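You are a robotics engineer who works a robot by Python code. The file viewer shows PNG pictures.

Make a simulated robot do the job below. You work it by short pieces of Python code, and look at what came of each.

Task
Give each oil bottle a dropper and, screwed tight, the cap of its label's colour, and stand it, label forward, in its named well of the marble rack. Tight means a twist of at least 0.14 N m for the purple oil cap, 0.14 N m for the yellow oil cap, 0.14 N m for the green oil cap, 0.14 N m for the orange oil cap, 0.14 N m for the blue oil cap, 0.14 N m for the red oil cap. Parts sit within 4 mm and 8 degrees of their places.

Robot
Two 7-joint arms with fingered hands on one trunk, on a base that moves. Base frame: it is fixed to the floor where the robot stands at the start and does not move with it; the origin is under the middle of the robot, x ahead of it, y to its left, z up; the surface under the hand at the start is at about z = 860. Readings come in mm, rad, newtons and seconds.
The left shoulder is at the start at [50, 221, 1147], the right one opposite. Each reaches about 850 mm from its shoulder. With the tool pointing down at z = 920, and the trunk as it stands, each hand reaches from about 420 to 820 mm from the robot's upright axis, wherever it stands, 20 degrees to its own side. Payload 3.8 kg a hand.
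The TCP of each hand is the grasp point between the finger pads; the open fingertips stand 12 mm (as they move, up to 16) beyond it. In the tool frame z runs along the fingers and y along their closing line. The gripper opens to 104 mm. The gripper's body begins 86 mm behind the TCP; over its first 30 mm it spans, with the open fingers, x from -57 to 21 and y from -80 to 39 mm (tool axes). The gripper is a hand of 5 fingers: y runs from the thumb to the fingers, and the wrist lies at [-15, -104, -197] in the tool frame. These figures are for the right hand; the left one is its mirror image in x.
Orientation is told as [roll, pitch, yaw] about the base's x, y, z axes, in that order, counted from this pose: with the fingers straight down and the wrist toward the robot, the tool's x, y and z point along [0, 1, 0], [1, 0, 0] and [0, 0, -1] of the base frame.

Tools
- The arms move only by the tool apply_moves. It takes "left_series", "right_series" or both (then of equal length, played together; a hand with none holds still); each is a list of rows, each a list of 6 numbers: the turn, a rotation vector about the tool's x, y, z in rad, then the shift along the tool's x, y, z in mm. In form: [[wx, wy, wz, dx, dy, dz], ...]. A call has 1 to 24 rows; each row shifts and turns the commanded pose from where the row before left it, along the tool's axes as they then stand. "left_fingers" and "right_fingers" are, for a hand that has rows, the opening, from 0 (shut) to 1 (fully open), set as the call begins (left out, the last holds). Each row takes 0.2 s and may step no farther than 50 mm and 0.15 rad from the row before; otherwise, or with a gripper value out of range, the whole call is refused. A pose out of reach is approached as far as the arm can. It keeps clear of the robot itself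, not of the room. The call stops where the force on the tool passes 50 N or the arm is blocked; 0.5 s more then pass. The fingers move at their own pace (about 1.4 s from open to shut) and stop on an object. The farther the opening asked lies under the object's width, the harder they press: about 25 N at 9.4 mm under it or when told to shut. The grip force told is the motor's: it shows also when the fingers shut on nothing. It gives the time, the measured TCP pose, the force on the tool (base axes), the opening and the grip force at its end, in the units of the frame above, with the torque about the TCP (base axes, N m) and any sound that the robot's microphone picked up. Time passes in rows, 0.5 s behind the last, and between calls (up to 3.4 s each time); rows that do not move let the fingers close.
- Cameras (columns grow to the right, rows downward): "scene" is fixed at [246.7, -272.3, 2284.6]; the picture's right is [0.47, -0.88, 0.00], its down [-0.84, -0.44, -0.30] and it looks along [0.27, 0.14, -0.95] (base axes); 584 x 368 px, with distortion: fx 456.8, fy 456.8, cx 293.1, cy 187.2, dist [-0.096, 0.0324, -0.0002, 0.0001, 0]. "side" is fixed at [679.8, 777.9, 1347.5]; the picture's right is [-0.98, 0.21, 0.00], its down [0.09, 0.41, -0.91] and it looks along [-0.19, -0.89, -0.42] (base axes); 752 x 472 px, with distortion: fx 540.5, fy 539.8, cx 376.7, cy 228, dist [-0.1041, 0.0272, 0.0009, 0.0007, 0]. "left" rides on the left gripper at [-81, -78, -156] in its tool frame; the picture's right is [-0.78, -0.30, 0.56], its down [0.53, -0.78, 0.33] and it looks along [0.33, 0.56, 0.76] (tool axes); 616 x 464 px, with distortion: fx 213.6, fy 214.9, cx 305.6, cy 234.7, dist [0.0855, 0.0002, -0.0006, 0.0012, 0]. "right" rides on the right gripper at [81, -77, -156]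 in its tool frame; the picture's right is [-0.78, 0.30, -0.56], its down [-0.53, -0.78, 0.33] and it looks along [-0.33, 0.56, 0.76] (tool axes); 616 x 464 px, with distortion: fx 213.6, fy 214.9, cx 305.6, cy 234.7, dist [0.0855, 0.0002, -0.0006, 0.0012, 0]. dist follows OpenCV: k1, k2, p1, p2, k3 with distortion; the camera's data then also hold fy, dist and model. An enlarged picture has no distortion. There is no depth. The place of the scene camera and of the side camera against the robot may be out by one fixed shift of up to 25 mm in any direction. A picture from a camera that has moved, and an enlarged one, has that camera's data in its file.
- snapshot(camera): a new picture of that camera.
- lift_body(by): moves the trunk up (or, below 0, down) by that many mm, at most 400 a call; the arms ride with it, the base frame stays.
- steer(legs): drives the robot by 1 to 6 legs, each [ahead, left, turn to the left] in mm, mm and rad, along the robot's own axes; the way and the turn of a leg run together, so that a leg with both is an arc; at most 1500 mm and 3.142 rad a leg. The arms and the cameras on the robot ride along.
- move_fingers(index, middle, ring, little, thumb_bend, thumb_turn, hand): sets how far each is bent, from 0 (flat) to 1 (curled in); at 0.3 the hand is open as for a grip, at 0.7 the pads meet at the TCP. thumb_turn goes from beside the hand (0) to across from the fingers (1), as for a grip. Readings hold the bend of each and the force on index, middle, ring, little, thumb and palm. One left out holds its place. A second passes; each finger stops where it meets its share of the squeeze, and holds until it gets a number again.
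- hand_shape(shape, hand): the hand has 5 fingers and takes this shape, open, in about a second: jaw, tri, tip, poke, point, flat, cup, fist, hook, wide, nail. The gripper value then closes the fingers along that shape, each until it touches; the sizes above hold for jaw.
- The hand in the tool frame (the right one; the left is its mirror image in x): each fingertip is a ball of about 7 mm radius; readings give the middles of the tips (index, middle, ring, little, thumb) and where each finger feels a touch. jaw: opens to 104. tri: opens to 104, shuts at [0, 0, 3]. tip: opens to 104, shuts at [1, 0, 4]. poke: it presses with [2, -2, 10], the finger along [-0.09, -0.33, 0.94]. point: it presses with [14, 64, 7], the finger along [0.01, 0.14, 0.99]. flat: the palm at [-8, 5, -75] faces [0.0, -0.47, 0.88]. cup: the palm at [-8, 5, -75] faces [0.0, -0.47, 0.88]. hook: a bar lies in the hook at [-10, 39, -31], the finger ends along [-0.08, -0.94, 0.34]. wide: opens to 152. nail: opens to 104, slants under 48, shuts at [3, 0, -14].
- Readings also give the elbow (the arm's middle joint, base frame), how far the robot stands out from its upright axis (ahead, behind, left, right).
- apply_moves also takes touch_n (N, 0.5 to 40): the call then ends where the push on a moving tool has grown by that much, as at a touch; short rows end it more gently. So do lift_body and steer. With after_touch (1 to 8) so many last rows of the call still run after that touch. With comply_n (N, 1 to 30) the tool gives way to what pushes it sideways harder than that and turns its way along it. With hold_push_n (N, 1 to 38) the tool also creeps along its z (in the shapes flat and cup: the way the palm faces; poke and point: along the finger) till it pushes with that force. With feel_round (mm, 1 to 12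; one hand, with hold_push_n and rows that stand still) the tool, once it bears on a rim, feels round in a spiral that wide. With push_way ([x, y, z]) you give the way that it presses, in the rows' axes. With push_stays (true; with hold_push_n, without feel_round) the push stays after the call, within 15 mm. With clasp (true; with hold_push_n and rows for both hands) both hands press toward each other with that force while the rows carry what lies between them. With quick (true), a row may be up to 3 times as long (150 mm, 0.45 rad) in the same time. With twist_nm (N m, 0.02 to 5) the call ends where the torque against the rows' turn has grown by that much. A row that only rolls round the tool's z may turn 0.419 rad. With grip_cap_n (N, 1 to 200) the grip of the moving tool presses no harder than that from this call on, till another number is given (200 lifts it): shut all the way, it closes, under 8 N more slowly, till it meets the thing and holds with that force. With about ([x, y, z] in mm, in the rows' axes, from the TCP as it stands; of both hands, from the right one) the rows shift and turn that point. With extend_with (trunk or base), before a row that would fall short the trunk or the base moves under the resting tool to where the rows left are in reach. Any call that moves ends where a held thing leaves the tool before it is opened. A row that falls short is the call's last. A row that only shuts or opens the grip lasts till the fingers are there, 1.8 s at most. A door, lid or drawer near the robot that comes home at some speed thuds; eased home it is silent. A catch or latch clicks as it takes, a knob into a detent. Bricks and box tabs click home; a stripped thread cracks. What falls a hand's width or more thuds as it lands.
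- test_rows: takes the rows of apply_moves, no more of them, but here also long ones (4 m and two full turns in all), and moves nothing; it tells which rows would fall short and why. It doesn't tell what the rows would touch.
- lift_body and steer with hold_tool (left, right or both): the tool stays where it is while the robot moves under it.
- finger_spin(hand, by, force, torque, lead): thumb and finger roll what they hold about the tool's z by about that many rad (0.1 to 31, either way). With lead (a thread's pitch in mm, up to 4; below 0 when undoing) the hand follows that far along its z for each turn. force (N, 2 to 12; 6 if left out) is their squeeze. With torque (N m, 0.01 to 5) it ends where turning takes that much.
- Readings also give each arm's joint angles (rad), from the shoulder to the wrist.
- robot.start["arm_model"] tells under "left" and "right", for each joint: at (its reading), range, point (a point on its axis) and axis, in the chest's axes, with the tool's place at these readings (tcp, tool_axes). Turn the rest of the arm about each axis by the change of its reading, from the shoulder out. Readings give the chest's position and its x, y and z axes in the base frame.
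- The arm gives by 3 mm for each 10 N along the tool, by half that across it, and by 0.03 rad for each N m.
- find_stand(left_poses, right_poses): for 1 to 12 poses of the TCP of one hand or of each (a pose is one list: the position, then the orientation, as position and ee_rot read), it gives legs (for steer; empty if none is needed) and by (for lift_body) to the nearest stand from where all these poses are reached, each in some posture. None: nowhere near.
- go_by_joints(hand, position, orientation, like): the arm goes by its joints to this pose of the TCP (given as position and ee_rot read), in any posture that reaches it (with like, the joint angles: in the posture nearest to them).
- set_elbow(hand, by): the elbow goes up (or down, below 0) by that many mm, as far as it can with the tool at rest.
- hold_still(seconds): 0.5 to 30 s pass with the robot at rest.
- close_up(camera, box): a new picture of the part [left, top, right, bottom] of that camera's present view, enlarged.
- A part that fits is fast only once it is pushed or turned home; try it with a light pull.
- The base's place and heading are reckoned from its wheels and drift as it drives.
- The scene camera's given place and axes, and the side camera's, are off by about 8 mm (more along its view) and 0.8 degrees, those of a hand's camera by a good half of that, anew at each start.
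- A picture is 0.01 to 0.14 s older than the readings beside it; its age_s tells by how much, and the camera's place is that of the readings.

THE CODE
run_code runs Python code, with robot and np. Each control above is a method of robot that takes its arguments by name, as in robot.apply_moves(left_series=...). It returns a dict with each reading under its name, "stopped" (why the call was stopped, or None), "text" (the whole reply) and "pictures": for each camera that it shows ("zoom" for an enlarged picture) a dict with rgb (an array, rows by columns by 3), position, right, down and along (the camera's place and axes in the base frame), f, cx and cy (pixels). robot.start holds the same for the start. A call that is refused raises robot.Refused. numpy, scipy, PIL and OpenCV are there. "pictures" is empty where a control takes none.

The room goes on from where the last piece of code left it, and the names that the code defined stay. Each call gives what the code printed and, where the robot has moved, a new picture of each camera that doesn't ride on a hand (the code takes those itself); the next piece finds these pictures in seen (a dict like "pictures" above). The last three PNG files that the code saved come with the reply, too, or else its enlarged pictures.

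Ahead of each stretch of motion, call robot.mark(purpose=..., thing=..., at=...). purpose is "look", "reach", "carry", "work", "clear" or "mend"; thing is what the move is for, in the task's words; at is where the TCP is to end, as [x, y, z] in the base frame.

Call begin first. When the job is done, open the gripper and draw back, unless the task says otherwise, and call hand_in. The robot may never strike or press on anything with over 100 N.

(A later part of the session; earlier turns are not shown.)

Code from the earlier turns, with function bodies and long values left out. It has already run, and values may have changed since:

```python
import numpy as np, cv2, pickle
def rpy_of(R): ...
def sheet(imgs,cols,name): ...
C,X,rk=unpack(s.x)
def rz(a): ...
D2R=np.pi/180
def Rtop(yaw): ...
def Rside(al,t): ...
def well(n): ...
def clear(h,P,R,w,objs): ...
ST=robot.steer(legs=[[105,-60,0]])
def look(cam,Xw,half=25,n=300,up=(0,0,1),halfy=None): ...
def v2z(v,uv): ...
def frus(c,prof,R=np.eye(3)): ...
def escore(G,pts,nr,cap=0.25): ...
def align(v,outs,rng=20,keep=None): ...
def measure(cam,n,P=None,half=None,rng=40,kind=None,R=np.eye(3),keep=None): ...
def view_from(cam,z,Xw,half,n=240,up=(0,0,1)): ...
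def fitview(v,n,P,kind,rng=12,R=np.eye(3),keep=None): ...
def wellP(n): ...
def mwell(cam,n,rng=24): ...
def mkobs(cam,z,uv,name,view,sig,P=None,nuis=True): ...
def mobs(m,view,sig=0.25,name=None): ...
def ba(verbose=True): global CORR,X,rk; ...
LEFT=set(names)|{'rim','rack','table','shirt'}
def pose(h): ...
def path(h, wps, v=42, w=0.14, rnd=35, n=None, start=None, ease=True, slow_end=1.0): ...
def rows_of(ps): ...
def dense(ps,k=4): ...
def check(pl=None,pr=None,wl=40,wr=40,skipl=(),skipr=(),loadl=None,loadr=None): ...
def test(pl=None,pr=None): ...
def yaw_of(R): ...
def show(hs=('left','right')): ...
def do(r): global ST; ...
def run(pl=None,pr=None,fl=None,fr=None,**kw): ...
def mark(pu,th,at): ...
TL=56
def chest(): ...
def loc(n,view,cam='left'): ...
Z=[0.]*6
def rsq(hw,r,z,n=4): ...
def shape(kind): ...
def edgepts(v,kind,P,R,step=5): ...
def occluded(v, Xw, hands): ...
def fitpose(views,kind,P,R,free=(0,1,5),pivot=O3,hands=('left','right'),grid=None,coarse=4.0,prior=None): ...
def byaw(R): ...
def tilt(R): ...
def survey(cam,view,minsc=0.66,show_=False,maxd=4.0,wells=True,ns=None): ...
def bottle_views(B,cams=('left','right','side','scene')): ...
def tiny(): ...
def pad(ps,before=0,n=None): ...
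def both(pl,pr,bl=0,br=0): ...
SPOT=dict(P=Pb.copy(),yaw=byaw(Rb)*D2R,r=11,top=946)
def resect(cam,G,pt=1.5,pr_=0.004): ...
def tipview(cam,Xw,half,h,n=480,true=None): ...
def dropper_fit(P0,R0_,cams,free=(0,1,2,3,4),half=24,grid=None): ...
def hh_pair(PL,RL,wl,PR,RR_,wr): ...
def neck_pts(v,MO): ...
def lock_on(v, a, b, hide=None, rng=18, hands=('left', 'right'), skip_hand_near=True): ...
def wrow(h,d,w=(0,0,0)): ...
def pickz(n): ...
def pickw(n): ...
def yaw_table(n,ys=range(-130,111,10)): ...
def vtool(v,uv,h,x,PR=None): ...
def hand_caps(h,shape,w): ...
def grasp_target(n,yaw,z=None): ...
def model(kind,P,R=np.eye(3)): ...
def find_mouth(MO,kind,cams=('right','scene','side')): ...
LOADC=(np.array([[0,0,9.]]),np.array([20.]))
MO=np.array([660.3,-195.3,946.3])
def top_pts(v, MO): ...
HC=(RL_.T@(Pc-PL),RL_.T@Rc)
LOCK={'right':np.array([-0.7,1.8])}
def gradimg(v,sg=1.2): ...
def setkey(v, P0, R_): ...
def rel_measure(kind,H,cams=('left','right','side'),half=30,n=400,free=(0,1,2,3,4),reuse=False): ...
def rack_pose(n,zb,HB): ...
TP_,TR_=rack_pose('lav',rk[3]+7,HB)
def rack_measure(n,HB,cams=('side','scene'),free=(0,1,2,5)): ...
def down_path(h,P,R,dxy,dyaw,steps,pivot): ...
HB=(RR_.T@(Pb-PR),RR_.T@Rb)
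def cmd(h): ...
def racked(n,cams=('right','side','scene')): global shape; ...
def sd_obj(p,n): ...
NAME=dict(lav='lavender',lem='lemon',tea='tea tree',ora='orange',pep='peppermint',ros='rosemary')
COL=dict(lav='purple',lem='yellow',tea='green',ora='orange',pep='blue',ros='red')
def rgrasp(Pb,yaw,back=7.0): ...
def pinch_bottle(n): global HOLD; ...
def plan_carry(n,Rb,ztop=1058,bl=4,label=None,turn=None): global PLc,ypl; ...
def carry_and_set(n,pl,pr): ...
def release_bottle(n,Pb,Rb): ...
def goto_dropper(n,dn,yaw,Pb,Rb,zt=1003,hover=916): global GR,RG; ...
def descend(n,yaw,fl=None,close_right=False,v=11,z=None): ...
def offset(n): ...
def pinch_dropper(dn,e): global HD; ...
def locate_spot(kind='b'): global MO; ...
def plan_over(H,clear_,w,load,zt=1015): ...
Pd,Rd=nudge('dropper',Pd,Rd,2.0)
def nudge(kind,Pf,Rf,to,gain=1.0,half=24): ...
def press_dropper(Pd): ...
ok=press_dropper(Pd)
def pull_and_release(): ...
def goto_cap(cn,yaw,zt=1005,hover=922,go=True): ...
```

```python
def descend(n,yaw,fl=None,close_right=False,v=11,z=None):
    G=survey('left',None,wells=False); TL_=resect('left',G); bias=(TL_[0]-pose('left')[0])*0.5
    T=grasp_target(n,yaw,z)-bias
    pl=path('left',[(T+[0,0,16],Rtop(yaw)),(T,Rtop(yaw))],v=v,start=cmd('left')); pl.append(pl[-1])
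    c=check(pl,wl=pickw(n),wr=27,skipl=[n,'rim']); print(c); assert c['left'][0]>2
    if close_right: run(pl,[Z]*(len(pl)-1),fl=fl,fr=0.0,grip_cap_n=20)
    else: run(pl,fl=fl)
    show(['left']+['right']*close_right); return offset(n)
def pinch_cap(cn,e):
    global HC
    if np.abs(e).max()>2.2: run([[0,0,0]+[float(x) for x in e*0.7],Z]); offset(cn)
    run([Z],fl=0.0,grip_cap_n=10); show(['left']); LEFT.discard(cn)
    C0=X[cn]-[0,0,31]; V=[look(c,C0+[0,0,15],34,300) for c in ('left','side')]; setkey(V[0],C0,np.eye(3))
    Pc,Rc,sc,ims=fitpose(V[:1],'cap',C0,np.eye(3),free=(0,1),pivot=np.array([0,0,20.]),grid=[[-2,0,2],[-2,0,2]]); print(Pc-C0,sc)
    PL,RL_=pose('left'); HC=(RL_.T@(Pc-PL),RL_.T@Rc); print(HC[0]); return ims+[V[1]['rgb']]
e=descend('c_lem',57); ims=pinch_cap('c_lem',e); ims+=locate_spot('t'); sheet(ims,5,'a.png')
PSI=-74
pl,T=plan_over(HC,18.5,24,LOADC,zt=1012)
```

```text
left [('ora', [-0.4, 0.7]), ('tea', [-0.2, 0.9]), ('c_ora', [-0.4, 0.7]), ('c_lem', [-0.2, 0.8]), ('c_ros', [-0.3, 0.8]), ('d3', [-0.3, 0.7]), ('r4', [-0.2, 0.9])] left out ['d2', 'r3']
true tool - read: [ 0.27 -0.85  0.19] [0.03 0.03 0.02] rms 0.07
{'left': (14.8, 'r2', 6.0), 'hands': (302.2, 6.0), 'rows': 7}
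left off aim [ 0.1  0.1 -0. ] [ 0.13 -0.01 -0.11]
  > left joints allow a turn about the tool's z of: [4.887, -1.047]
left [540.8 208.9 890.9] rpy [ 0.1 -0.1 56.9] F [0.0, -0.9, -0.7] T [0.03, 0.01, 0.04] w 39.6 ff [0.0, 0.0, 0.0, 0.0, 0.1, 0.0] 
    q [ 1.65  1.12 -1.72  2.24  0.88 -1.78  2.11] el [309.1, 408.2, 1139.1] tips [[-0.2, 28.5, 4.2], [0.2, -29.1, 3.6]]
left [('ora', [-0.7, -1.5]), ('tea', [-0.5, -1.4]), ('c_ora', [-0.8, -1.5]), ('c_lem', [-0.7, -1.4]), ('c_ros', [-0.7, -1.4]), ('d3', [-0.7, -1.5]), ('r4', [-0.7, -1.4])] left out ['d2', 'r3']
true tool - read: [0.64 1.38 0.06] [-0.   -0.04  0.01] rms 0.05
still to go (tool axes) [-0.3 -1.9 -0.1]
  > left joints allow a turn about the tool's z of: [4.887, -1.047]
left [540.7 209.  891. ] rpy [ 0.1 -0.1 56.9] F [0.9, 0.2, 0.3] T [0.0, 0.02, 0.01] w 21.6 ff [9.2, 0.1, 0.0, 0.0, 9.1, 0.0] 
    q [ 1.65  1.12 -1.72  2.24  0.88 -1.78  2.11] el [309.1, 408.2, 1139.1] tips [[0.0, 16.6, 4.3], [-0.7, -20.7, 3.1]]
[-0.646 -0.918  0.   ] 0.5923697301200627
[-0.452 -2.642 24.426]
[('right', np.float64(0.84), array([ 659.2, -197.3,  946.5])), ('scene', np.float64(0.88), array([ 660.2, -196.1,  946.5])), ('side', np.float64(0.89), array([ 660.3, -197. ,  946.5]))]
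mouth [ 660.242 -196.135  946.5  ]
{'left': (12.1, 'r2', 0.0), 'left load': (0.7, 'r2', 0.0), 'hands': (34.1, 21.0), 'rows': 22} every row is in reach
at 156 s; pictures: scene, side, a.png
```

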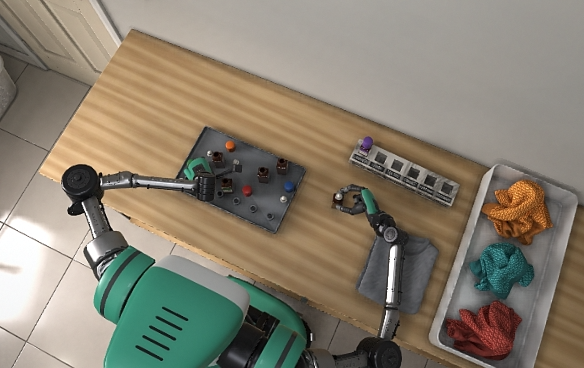

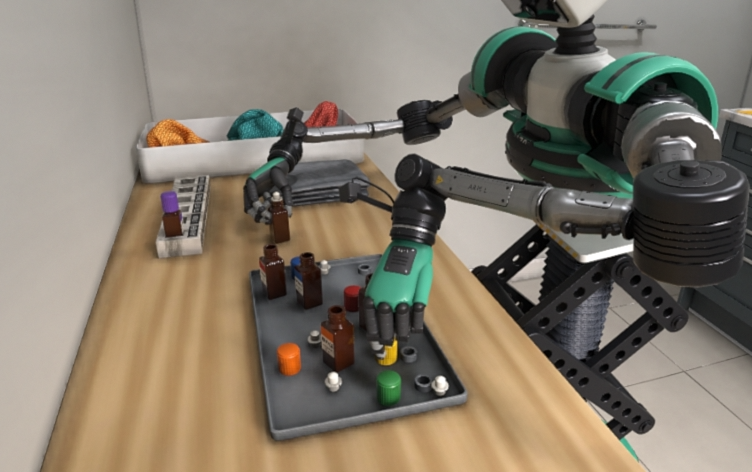

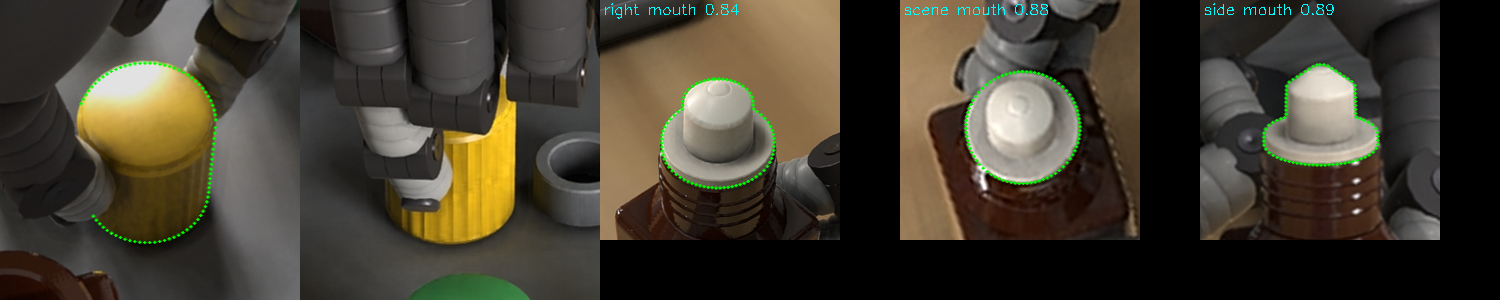

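```python
mark('carry','yellow oil cap',T-[0,0,26]); run(pl); show(['left'])
V,Pc,Rc,ims=rel_measure('cap',HC,half=36,n=440); sheet(ims,3,'a.png')
```

```text
left off aim [-0.5  0.4  2.8] [-0.1   0.15  0.2 ]
  > left joints allow a turn about the tool's z of: [0.524, -2.094]
left [ 660.9 -198.2  992.2] rpy [ -0.2  -0.1 -73.8] F [0.4, -1.0, -0.7] T [0.01, 0.0, -0.02] w 21.6 ff [9.9, 0.1, 0.0, 0.1, 9.9, 0.1] 
    q [ 1.67  0.11 -1.39  1.13  1.65 -1.1  -0.31] el [444.9, 166.2, 1146.4] tips [[0.0, 16.6, 4.3], [0.7, -19.8, 3.3]]
left [-0.4  1.7]; right [-0.2  0.8]; side [-0.2 -0.1]; 
 cap foot - mouth [ 0.1 -2.4 21.4] tilt [-0.1  0.7] sc 0.63 vs read [ 0.7 -2.7  0.1]
at 161 s; pictures: scene, side, a.png
```

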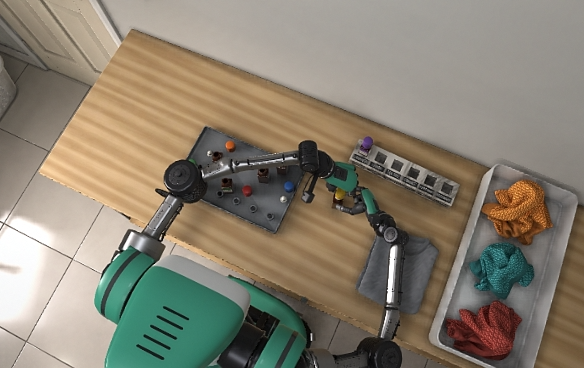

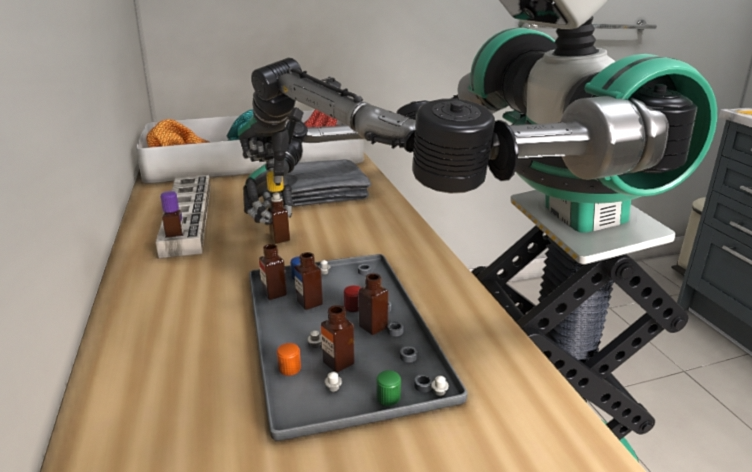

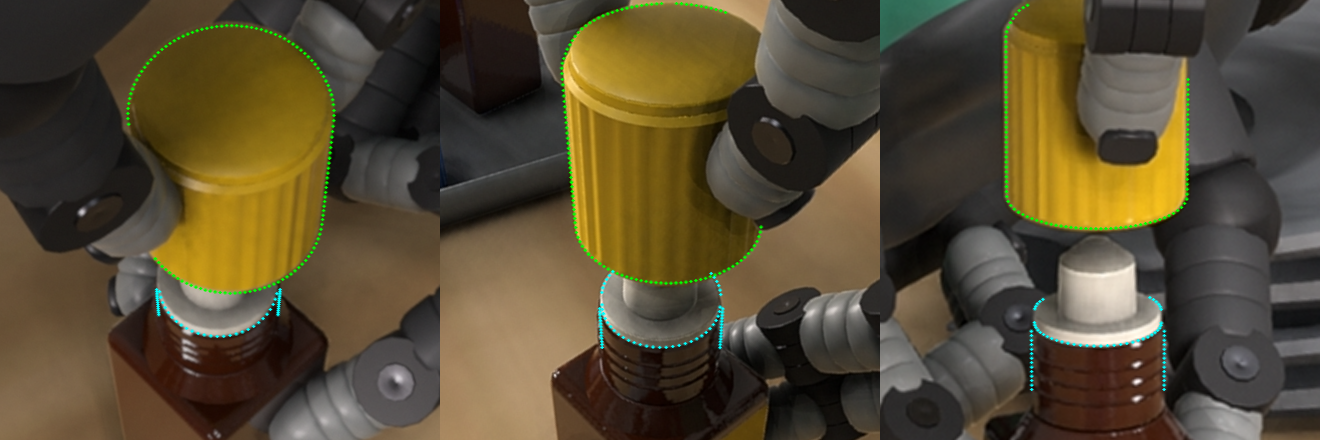

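```python
Pc,Rc=nudge('cap',Pc,Rc,7.5,half=34)
```

```text
cmd - read [ 0.8 -1.1 -1.4] step [ -0.5   2.9 -13.2]
moved [ -0.2   3.5 -13.2] F [1.0, -0.4, -0.1]
left None; right [-0.2  0.8]; side [-0.3  0. ]; 
 cap foot - mouth [-0.7  0.8  8. ] tilt [0.4 2.3] sc 0.63 vs read [-0.7 -0.3 -0.2]
at 162 s; pictures: scene, side, a.png
```

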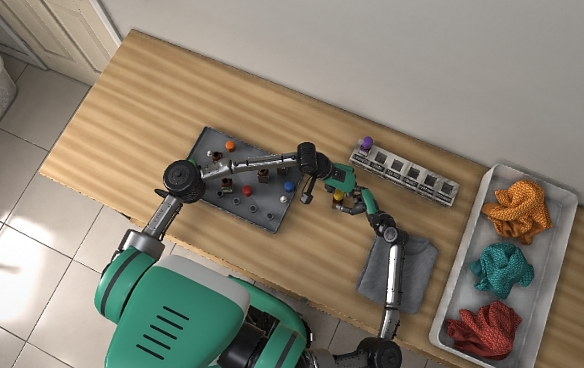

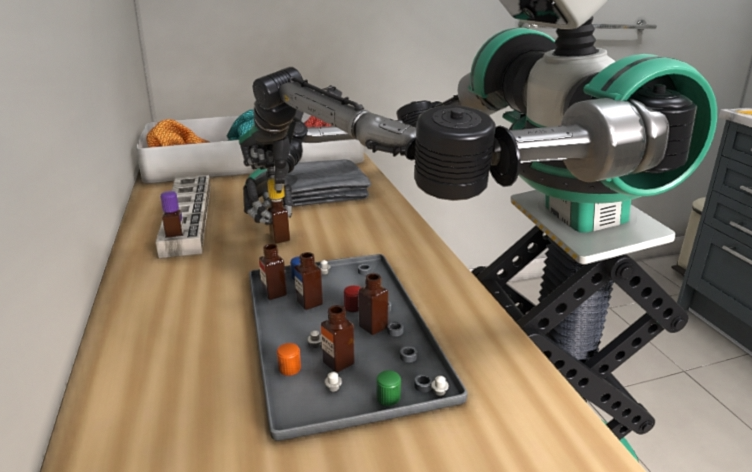

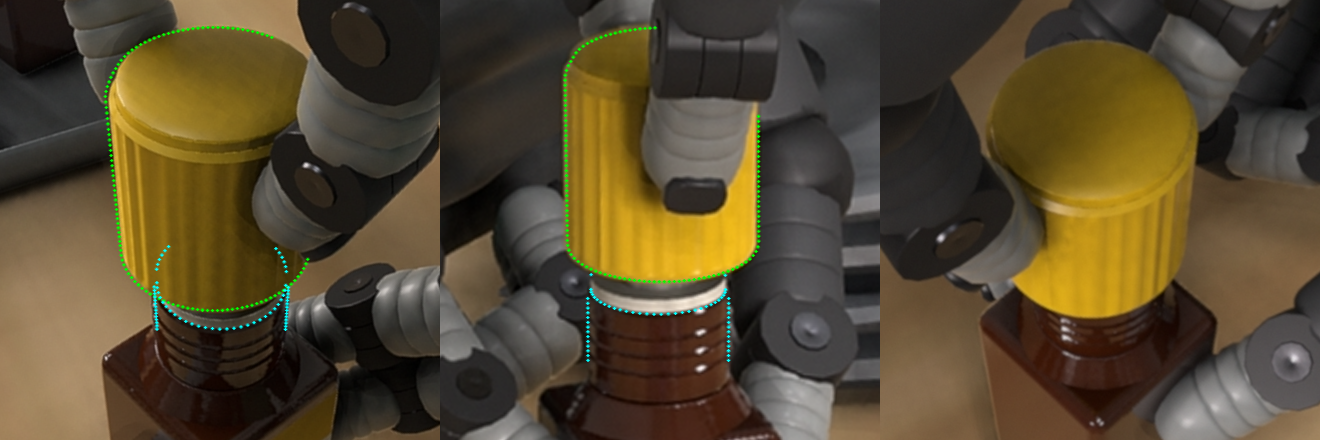

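```python
def seat_cap(Pc,Rc):
    PL,RL_=pose('left'); e=Pc-MO; H=(RL_.T@(Pc-PL),RL_.T@Rc)
    run([wrow('left',[-e[0]*0.8,-e[1]*0.8,-2.0]),wrow('left',[0,0,-2.5])]+[wrow('left',[0,0,-2.5])]*8,touch_n=3); show(['left']); d=pose('left')[0]-PL; print('moved',d,'foot over mouth',e[2]+d[2])
    return H
def cap_height(H,dz=0):
    PL,RL_=pose('left'); P0=PL+RL_@H[0]; P0=np.r_[MO[:2],P0[2]+dz]
    V=[look(c,MO+[0,0,0],36,400) for c in ('left','right','side')]
    for v in V[1:]: s_=LOCK[v['cam']]; v['cx']+=s_[0]*v['f']/v['D']; v['cy']+=s_[1]*v['f']/v['D']; setkey(v,P0,np.eye(3))
    P1,R1,sc,ims=fitpose(V[1:],'cap',P0,np.eye(3),free=(0,1,2),pivot=np.array([0,0,18.]),grid=[[-1,0,1],[-1,0,1],[-4,-2,0,2]])
    P1,R1,sc,ims=fitpose(V[1:],'cap',P1,R1,free=(0,1,2,3,4),pivot=np.array([0,0,18.]),coarse=2.5)
    print('cap foot - mouth',(P1-MO).round(1),tilt(R1),round(sc,2)); sheet([V[0]['rgb']]+ims,3,'a.png'); return P1
H=seat_cap(Pc,Rc); P1=cap_height(H)
```

```text
STOPPED: stopped in row 8 (left hand): the force on the tool changed by as much as was asked; the commanded pose now lies on the row's line, as far along as the tool got
  > left joints allow a turn about the tool's z of: [0.524, -2.094]
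  > stopped in row 8 (left hand): the force on the tool changed by as much as was asked; the commanded pose now lies on the row's line, as far along as the tool got
left [ 662.  -198.2  966.4] rpy [ -0.2  -0.1 -73.8] F [-0.7, 0.7, 1.7] T [0.02, 0.01, 0.0] w 21.8 ff [9.8, 0.1, 0.0, 0.0, 10.5, 0.1] 
    q [ 1.62  0.12 -1.4   1.14  1.62 -1.06 -0.32] el [446.6, 167.5, 1129.1] tips [[0.0, 16.6, 4.3], [-0.1, -19.9, 3.2]]
moved [  1.3  -3.5 -12.6] foot over mouth -4.61255390885367
cap foot - mouth [-0.6 -1.4 -5. ] [1.8 4.4] 0.65
at 164 s; pictures: scene, side, a.png
```

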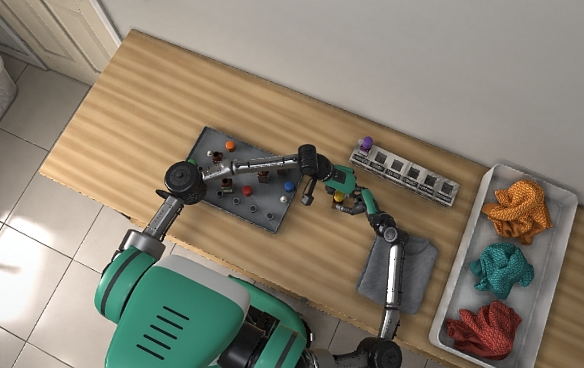

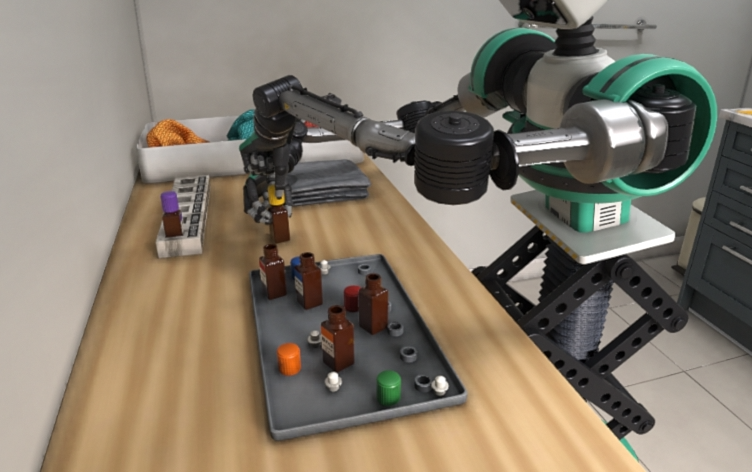

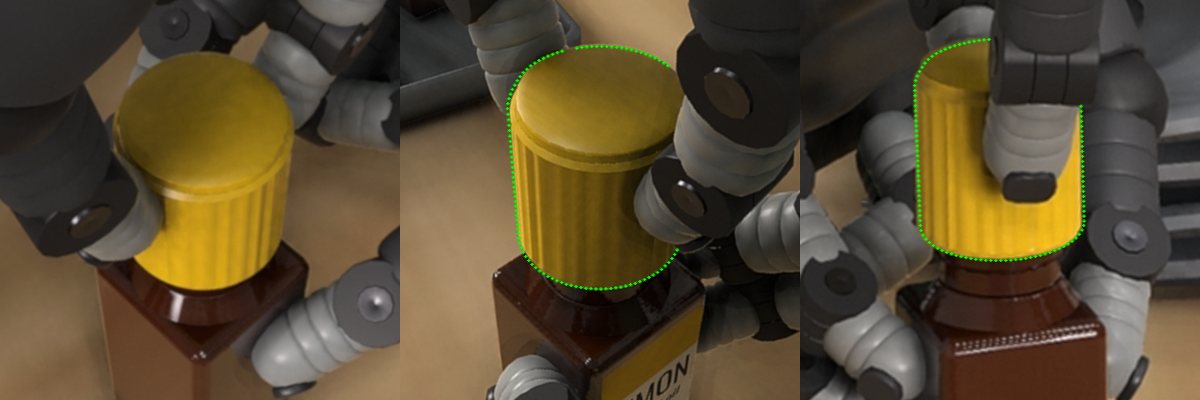

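```python
def spin(n,H,by=14.0,torque=0.1,lead=3.5,force=10):
    PL,RL_=pose('left'); t0=ST['t']; mark('work',COL[n]+' oil cap',PL-[0,0,7])
    do(robot.finger_spin(hand='left',by=by,force=force,torque=torque,lead=lead)); show(); print(pose('left')[0]-PL,ST['t']-t0)
    return cap_height(H,-1)
P1=spin('lem',H)
```

```text
STOPPED: the twist at the wrist rose to the torque asked for
  > fingers rolled: 11.502
  > strokes: 17
  > stopped: the twist at the wrist rose to the torque asked for
left [ 660.5 -198.4  958.9] rpy [ -0.1  -0.2 -74.1] F [-0.7, -0.6, 0.4] T [0.0, -0.02, 0.0] w 26.1 ff [0.1, 0.0, 0.0, 0.0, 0.1, 0.1] 
    q [ 1.61  0.12 -1.4   1.14  1.62 -1.06 -0.33] el [446.5, 168.3, 1124.2] tips [[-8.5, 20.0, 4.7], [7.6, -22.8, 2.7]]
right [ 665.1 -203.1  911.2] rpy [55.8  0.1 15.8] F [-1.8, 0.8, 0.7] T [0.02, 0.01, -0.04] w 22.9 ff [9.0, 11.2, 0.1, 0.0, 20.7, 0.0] 
    q [ 0.78  0.86 -0.66  1.52  1.9  -0.9   0.15] el [296.3, -489.5, 1001.6] tips [[8.6, 16.6, 3.9], [-9.4, 18.2, 4.3], [-1.1, -23.9, 3.0]]
[-1.5 -0.2 -7.5] 34.099999999999994
cap foot - mouth [ -1.1  -1.8 -12.6] [1.3 4.4] 0.62
at 198 s; pictures: scene, side, a.png
```

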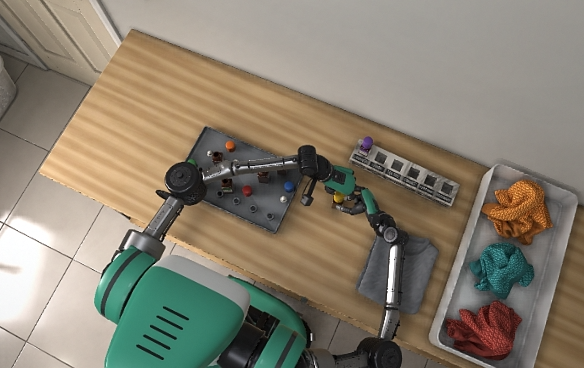

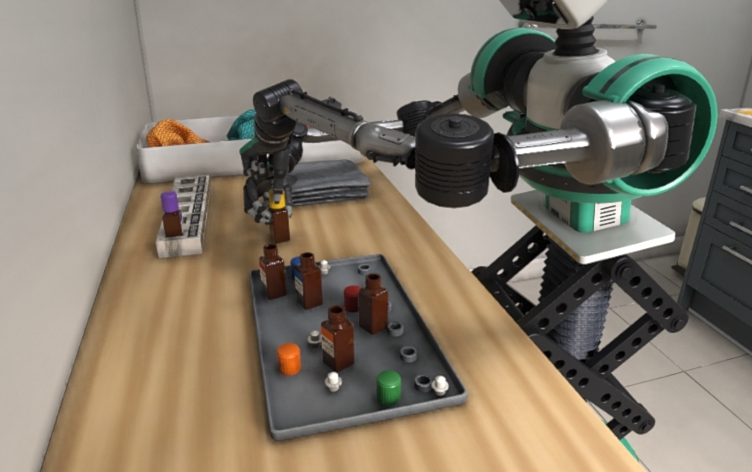

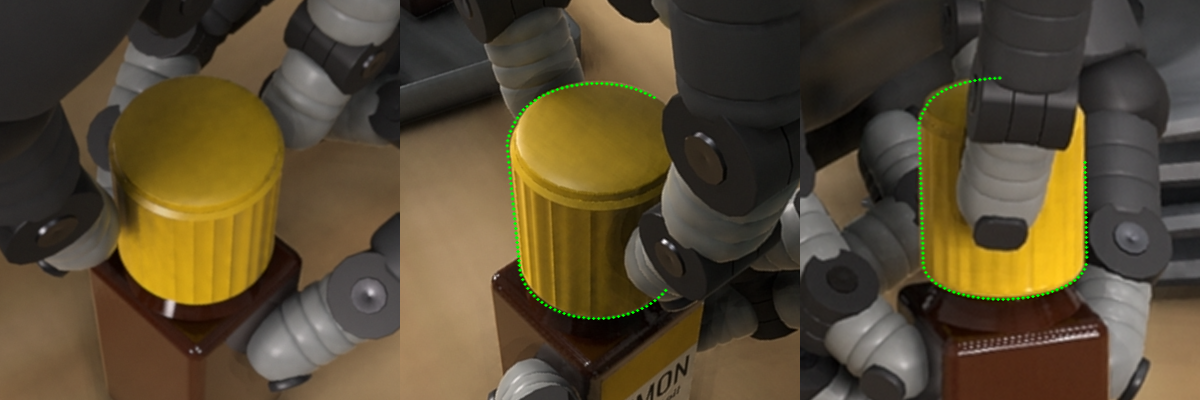

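```python
def tighten(n,nm=0.21,rows=11):
    run([Z],fl=0.35); run([Z],fl=0.0,grip_cap_n=25); print('before',ST['left_wrist_torque'],ST['right_wrist_torque'],ST['left_finger forces'],ST['left_fingertips'][0],ST['left_fingertips'][4])
    y0=yaw_of(pose('left')[1]); base=min(0.0,ST['left_wrist_torque'][2]-ST['right_wrist_torque'][2])/2
    run([[0,0,0.045,0,0,0]]*rows,twist_nm=nm-base); show(); print('turned',yaw_of(pose('left')[1])-y0,'asked',nm-base)
    sheet([look(c,MO+[0,0,0],36,400)['rgb'] for c in ('left','right','side')],3,'a.png')
tighten('lem')
```

```text
before [0.02, -0.01, 0.0] [0.03, 0.01, -0.01] [22.9, 0.1, 0.0, 0.0, 22.9, 0.1] [0.5, 17.4, 4.5] [-0.2, -20.4, 3.0]
STOPPED: stopped in row 7 (left hand): the torque grew by the amount asked; the commanded pose is now the measured one
  > left joints allow a turn about the tool's z of: [0.349, -2.269]
  > stopped in row 7 (left hand): the torque grew by the amount asked; the commanded pose is now the measured one
left [ 662.  -197.1  959. ] rpy [  0.2  -0.2 -88.6] F [1.2, 0.2, -0.2] T [0.02, 0.0, 0.2] w 19.5 ff [25.7, 0.1, 0.1, 0.0, 25.6, 0.0] 
    q [ 1.59  0.04 -1.32  0.96  1.73 -1.19 -0.71] el [444.8, 144.3, 1120.7] tips [[-1.0, 17.2, 3.8], [-2.4, -18.6, 2.4]]
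right [ 666.3 -202.5  912.3] rpy [55.7 -0.2 15.1] F [-0.6, -0.6, -0.2] T [-0.01, -0.06, -0.19] w 20.8 ff [10.0, 8.4, 0.0, 0.0, 19.7, 0.1] 
    q [ 0.78  0.87 -0.66  1.53  1.89 -0.88  0.16] el [296.6, -492.2, 1001.0] tips [[8.6, 16.6, 3.9], [-9.3, 16.4, 3.9], [1.3, -24.8, 2.8]]
turned -14.49583221680983 asked 0.21
at 203 s; pictures: scene, side, a.png
```

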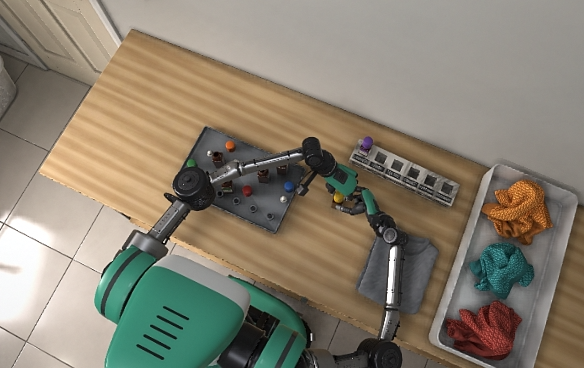

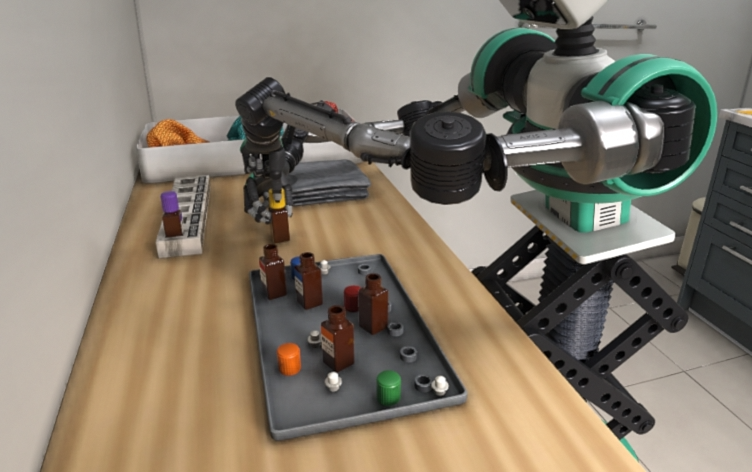

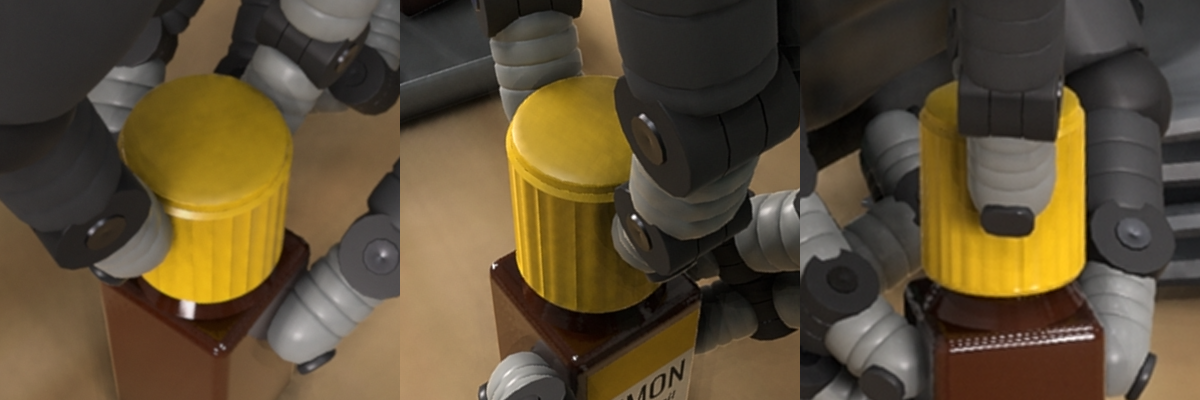

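```python
def release_cap(n):
    global HB
    PL,RL_=pose('left'); mark('clear',COL[n]+' oil cap',PL+[0,0,50]); run([Z],fl=0.38)
    PR,RR_=pose('right'); B0=np.r_[MO[:2],860.8]
    Pb,Rb,sc,ims=fitpose(bottle_views(B0,('left','right','side')),'capped',B0,rz((yaw_of(RR_)-90)*D2R),free=(0,1,2,3,4,5),pivot=np.array([0,0,55.]),grid=[[-2,0,2],[-2,0,2],[0],[0],[0],range(-6,7,2)]); print(Pb,byaw(Rb),tilt(Rb),sc)
    HB=(RR_.T@(Pb-PR),RR_.T@Rb); print(HB[0],ST['right_fingertips']); sheet(ims,3,'a.png')
def plan_rack(n,nxt,YB,br=3):
    global TP_,TR_
    TP_,TR_=rack_pose(n,rk[3]+7,HB); print('rack pose',TP_,np.degrees(rpy_of(TR_)))
    PL,RL_=cmd('left'); PR,RR_=cmd('right'); y0=yaw_of(RL_)
    if nxt:
        B=grasp_target(nxt,YB); pl=path('left',[(PL+[0,0,55],Rtop(y0)),(np.r_[B[:2],1015],Rtop(YB)),(np.r_[B[:2],978],Rtop(YB))],v=44,w=0.148,rnd=40,start=(PL,RL_))
    else: pl=path('left',[(PL+[0,0,60],Rtop(y0)),(np.array([600,120,1060.]),Rtop(YB))],v=40,rnd=40,start=(PL,RL_))
    pr=path('right',[(PR+[0,0,62],Rside(10,TL)),(TP_+[-62,-4,26],Rside(-78,TL)),(TP_+[-6,0,16],TR_),(TP_,TR_)],v=38,w=0.148,rnd=40,start=(PR,RR_))
    pl,pr=both(pl,pr,0,br); pl.append(pl[-1]); pr.append(pr[-1])
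    LOADR=(np.array([HB[0]+HB[1]@[0,0,z] for z in (20,50,85)]),np.array([20.,23,18]))
    print(check(pl,pr,wl=40,wr=27,skipl=['spot'],skipr=['spot'],loadr=LOADR)); print(test(pl,pr).split('\n')[0])
    print('thumb room going in',[round(clear('right',TP_-[0,0,dz],TR_,27,[o for o in LEFT if o[:3]=='in_'])[0],1) for dz in (0,10,20,31)],'rack',round(clear('right',TP_-[0,0,31],TR_,27,['rack'])[0],1))
    return pl,pr
release_cap('lem'); YB=-105; pl,pr=plan_rack('lem','tea',YB)
```

```text
[ 659.787 -197.249  861.048] -75.06426806755177 [0.1 1.2] 0.616179502518258
[-39.539  -2.896  33.725] [[8.6, 16.6, 3.9], [-9.2, 16.8, 4.1], [-25.2, -4.3, -66.6], [-36.8, -6.0, -70.6], [-0.9, -23.4, 2.6]]
rack pose [ 851.176 -259.461  952.469] [ 56.983  -0.393 -88.506]
{'left': (19.7, 'tea', 12.0), 'right': (10.4, 'in_lav', 20.0), 'right load': (7.0, 'rack', 20.0), 'hands': (17.1, 0.0), 'rows': 21}
every row is in reach
thumb room going in [np.float64(10.4), np.float64(10.4), np.float64(6.4), np.float64(4.2)] rack 10.1
at 204 s; pictures: scene, side, a.png
```

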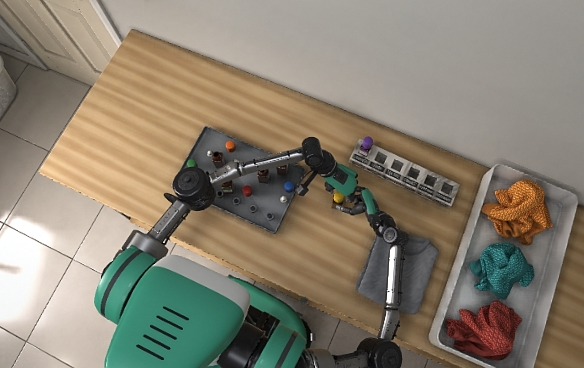

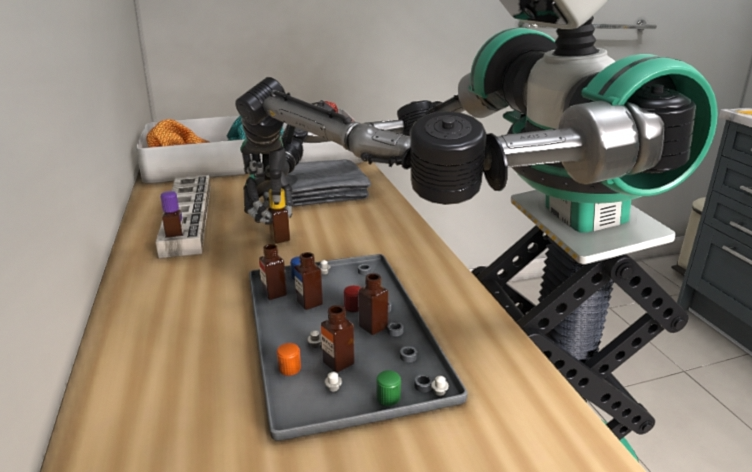

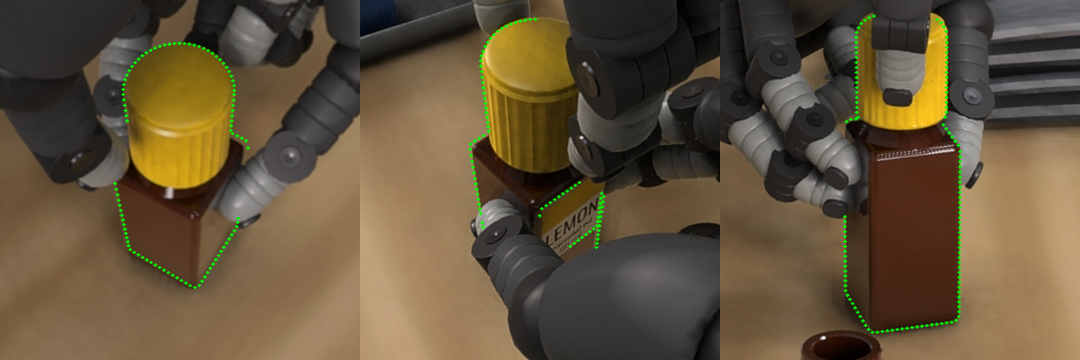

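```python
_occ=occluded
def occluded(v,Xw,hands):
    o=_occ(v,Xw,hands); d=Xw-v['c']; D=np.linalg.norm(d,axis=1); d=d/D[:,None]
    for n in [k for k in LEFT if k[:3]=='in_' and k[3:]!=OWN]:
        t=((well(n[3:])[:2]-v['c'][:2])@d[:,:2].T)/(d[:,:2]**2).sum(1)
        for dt in (-20,-10,0,10,20):
            o|=(sd_obj(v['c']+d*(t+dt)[:,None],n)<1.5)&(t+dt<D)
    return o
OWN=None
def to_rack(n,pl,pr):
    mark('carry',NAME[n]+' oil bottle',TP_-[0,0,31]); run(pl,pr); show(); LEFT.discard('spot')
    return rack_measure(n,HB)
Pb,Rb=to_rack('lem',pl,pr)
G=survey('right',None,ns=['c_pep'],show_=False)
```

```text
left off aim [-0.   0.6 -0.1] [-0.19 -0.25 -0.14]
right off aim [1.7 0.4 0.2] [0.16 0.09 0.04]
  > left joints allow a turn about the tool's z of: [2.094, -4.014]
  > right joints allow a turn about the tool's z of: [1.92, -6.283]
left [541.6 133.9 977.9] rpy [   0.3   -0.1 -105.1] F [-1.1, -0.2, -0.2] T [-0.02, 0.02, 0.01] w 39.2 ff [0.0, 0.1, 0.0, 0.0, 0.1, 0.1] 
    q [ 1.38  1.08 -1.1   1.79  2.05 -1.51 -1.13] el [309.8, 409.1, 1107.7] tips [[-1.3, 26.3, 3.7], [-1.5, -28.7, 2.5]]
right [ 852.9 -259.1  952.7] rpy [ 56.9  -0.2 -88.5] F [0.0, 0.3, -0.3] T [0.0, 0.03, 0.02] w 21.6 ff [10.6, 9.4, 0.1, 0.0, 19.9, 0.0] 
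    q [ 1.08  0.25 -0.81  1.21 -0.3  -1.46  2.46] el [401.1, -329.4, 994.5] tips [[7.3, 17.7, 3.4], [-9.1, 17.7, 4.3], [0.0, -23.1, 2.3]]
foot - well [ 0.3 -0.2  8.6] by reading [1.6 0.5 7.2] yaw off 1.2 tilt [ 0.1 -0.2] 0.54
right [('Wpep', [-2.5, 4.2]), ('Wros', [-2.5, 5.0])] left out ['Wtea']
at 209 s; pictures: scene, side, a.png
```

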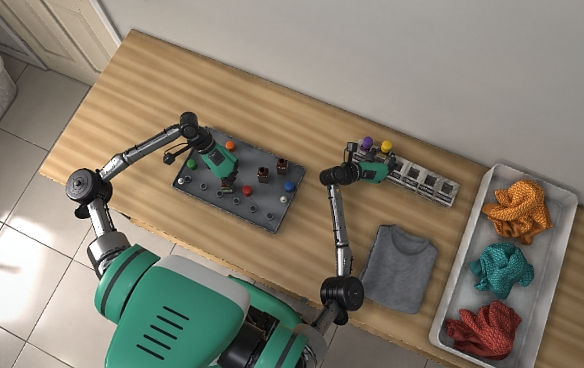

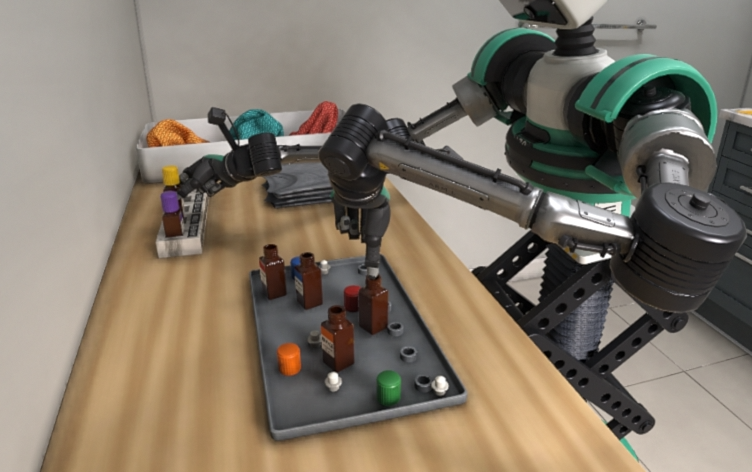

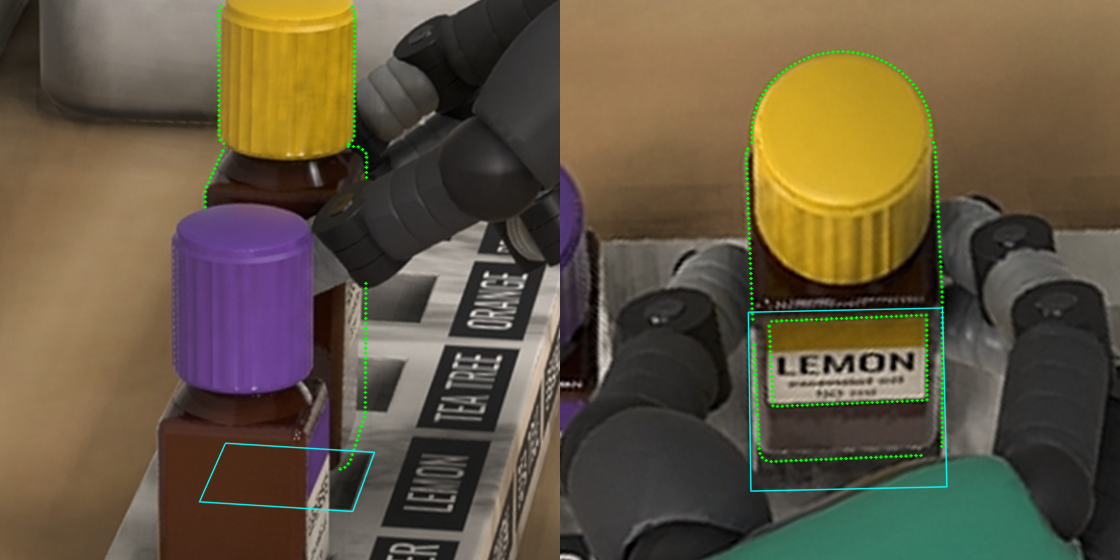

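```python
def insert(n,Pb,Rb,dxy=None):
    global HB
    PR,RR_=pose('right'); e=Pb-wellP(n); dy=(byaw(Rb)-np.degrees(rk[2]))%360-180; c=cmd('right')[0]-PR; print('cmd - read',c.round(1))
    dxy=-e[:2]-0.4*c[:2] if dxy is None else dxy
    pr=down_path('right',PR,RR_,dxy,-dy*0.8,[2,2.5,3,4,5,5,5,4,3,2,2,2],Pb)
    run(None,rows_of(pr),touch_n=6); show(['right']); d=pose('right')[0]-PR; print('moved',d,'depth',e[2]+d[2])
    HB=(RR_.T@(Pb-PR),RR_.T@Rb)
    sheet([look(c,wellP(n)+[0,0,35],60,480,up=(1,0,0) if c=='scene' else (0,0,1))['rgb'] for c in ('right','side','scene')],3,'a.png'); return e[2]+d[2]
insert('lem',Pb,Rb,dxy=[-0.2,0.1])
```

```text
cmd - read [-1.4 -0.4  0.1]
STOPPED: stopped in row 12 (right hand): the force on the tool changed by as much as was asked; the commanded pose now lies on the row's line, as far along as the tool got
  > right joints allow a turn about the tool's z of: [1.92, -2.269]
  > stopped in row 12 (right hand): the force on the tool changed by as much as was asked; the commanded pose now lies on the row's line, as far along as the tool got
right [ 851.2 -259.3  920.8] rpy [ 57.5  -0.5 -89.3] F [0.1, 0.6, 1.1] T [-0.03, 0.05, 0.01] w 22.0 ff [10.6, 9.4, 0.0, 0.0, 20.4, 0.1] 
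    q [ 1.04  0.22 -0.82  1.15 -0.35 -1.42  2.52] el [393.6, -328.0, 986.8] tips [[7.3, 17.7, 3.4], [-9.1, 17.7, 4.3], [0.9, -22.9, 2.4]]
moved [ -1.7  -0.2 -31.9] depth -23.275966046044232
at 212 s; pictures: scene, side, a.png
```

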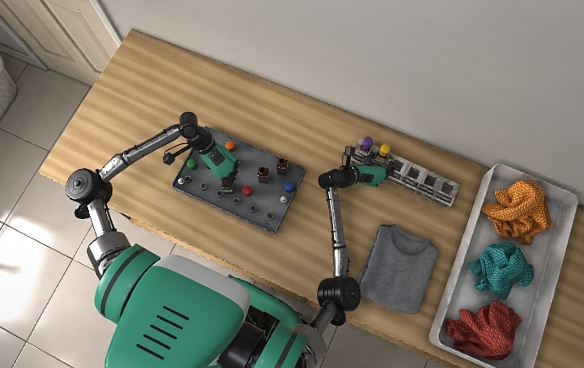

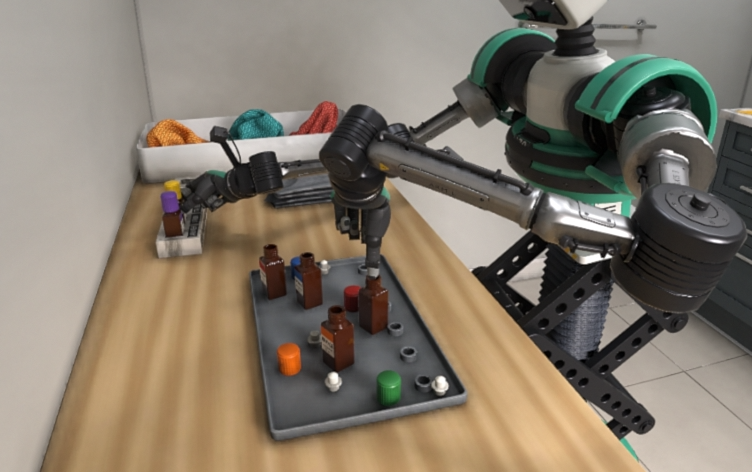

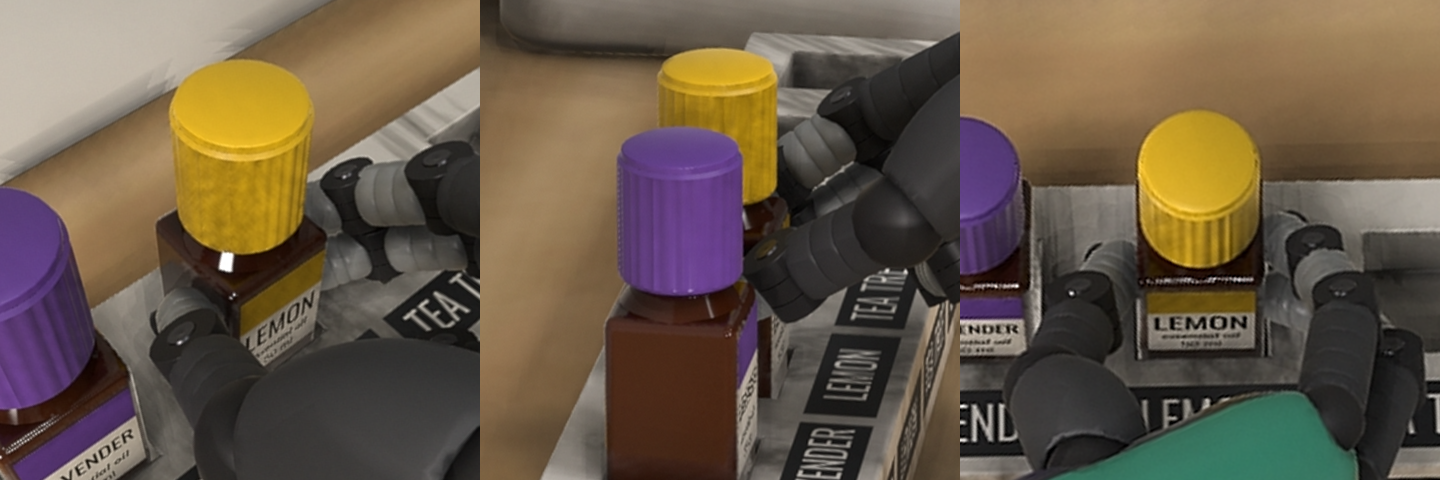

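```python
def release_rack(n,nxt,YB):
    global OWN
    PR,RR_=pose('right'); mark('clear',NAME[n]+' oil bottle',PR-RR_[:,2]*62); run(None,[Z],fr=0.35); print(ST['right_grip_width'],ST['right_finger forces'],ST['right_force'])
    LEFT.add('in_'+n); PR,RR_=cmd('right')
    pr=path('right',[(PR-RR_[:,2]*62,RR_)],v=20,start=(PR,RR_))
    if nxt:
        G=survey('left',None,wells=False); TL_=resect('left',G); bias=(TL_[0]-pose('left')[0])*0.5; GB=grasp_target(nxt,YB)
        pl=path('left',[(GB-bias+[0,0,18],Rtop(YB)),(GB-bias,Rtop(YB))],v=13,start=cmd('left'))
        pl,pr=both(pl,pr); pl.append(pl[-1]); pr.append(pr[-1]); print(check(pl,pr,wl=39,wr=35,skipr=['in_'+n]))
        mark('reach',NAME[nxt]+' oil bottle',GB); run(pl,pr); show(); e=offset(nxt)
    else: run(None,pr+[pr[-1]]); show(); e=None
    OWN=n; ims=racked(n); OWN=None; sheet(ims,3,'a.png'); return e
e=release_rack('lem','tea',YB)
```

```text
35.9 [0.1, 0.0, 0.0, 0.0, 0.0, 0.1] [-0.5, -0.4, 0.0]
left [('ora', [-1.1, 0.8]), ('tea', [-0.3, 1.4]), ('c_ora', [-1.2, 0.7]), ('d3', [-0.9, 0.9]), ('d5', [0.1, 0.1]), ('r1', [-0.0, 0.1]), ('r2', [-0.0, 0.6]), ('r3', [-0.0, 1.0]), ('r4', [-0.1, 1.4]), ('r5', [-0.1, 1.8]), ('r6', [0.0, 2.4])] left out ['c_ros', 'd2']
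true tool - read: [-0.18 -0.42  1.75] [-0.02  0.   -0.02] rms 0.08
{'left': (3.8, 'tea', 5.0), 'right': (1.4, 'in_lav', 0.0), 'hands': (202.6, 6.0), 'rows': 7}
left off aim [-1.5 -0.3  1.1] [-0.16 -0.14 -0.14]
right off aim [0.5 0.4 0.9] [0. 0. 0.]
  > left joints allow a turn about the tool's z of: [2.094, -3.665]
  > right joints allow a turn about the tool's z of: [1.745, -6.283]
left [540.2 133.2 945.7] rpy [   0.2   -0.1 -105.1] F [-0.2, -0.3, -0.8] T [-0.02, -0.01, 0.01] w 39.2 ff [0.0, 0.0, 0.0, 0.0, 0.0, 0.1] 
    q [ 1.32  1.09 -1.12  1.8   2.01 -1.45 -1.17] el [307.9, 407.7, 1102.4] tips [[-1.3, 26.3, 3.7], [-1.5, -28.7, 2.5]]
right [ 799.  -259.4  956.4] rpy [ 57.5  -0.5 -89.3] F [0.4, -0.2, 0.5] T [0.0, -0.01, -0.02] w 36.0 ff [0.0, 0.0, 0.0, 0.0, 0.0, 0.0] 
    q [ 0.94  0.33 -0.78  1.5  -0.34 -1.61  2.44] el [373.8, -355.1, 969.4] tips [[7.3, 25.0, 4.2], [-9.1, 24.8, 4.8], [0.9, -27.1, 2.8]]
left [('ora', [1.7, 0.1]), ('tea', [1.9, 0.4]), ('d3', [1.7, 0.1]), ('d5', [2.0, -0.2]), ('r1', [2.2, -0.2]), ('r2', [2.2, 0.1]), ('r3', [2.1, 0.2]), ('r4', [2.1, 0.3]), ('r5', [2.1, 0.4]), ('r6', [2.2, 0.5])] left out ['c_ora', 'c_ros']
true tool - read: [-2.16 -0.01  0.53] [ 0.02  0.03 -0.01] rms 0.07
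still to go (tool axes) [ 3.6 -1.   0.7]
lem foot - well [  0.1   0.1 -22.2] yaw off -0.8 tilt [0.2 0.2] 0.63
at 215 s; pictures: scene, side, a.png
```

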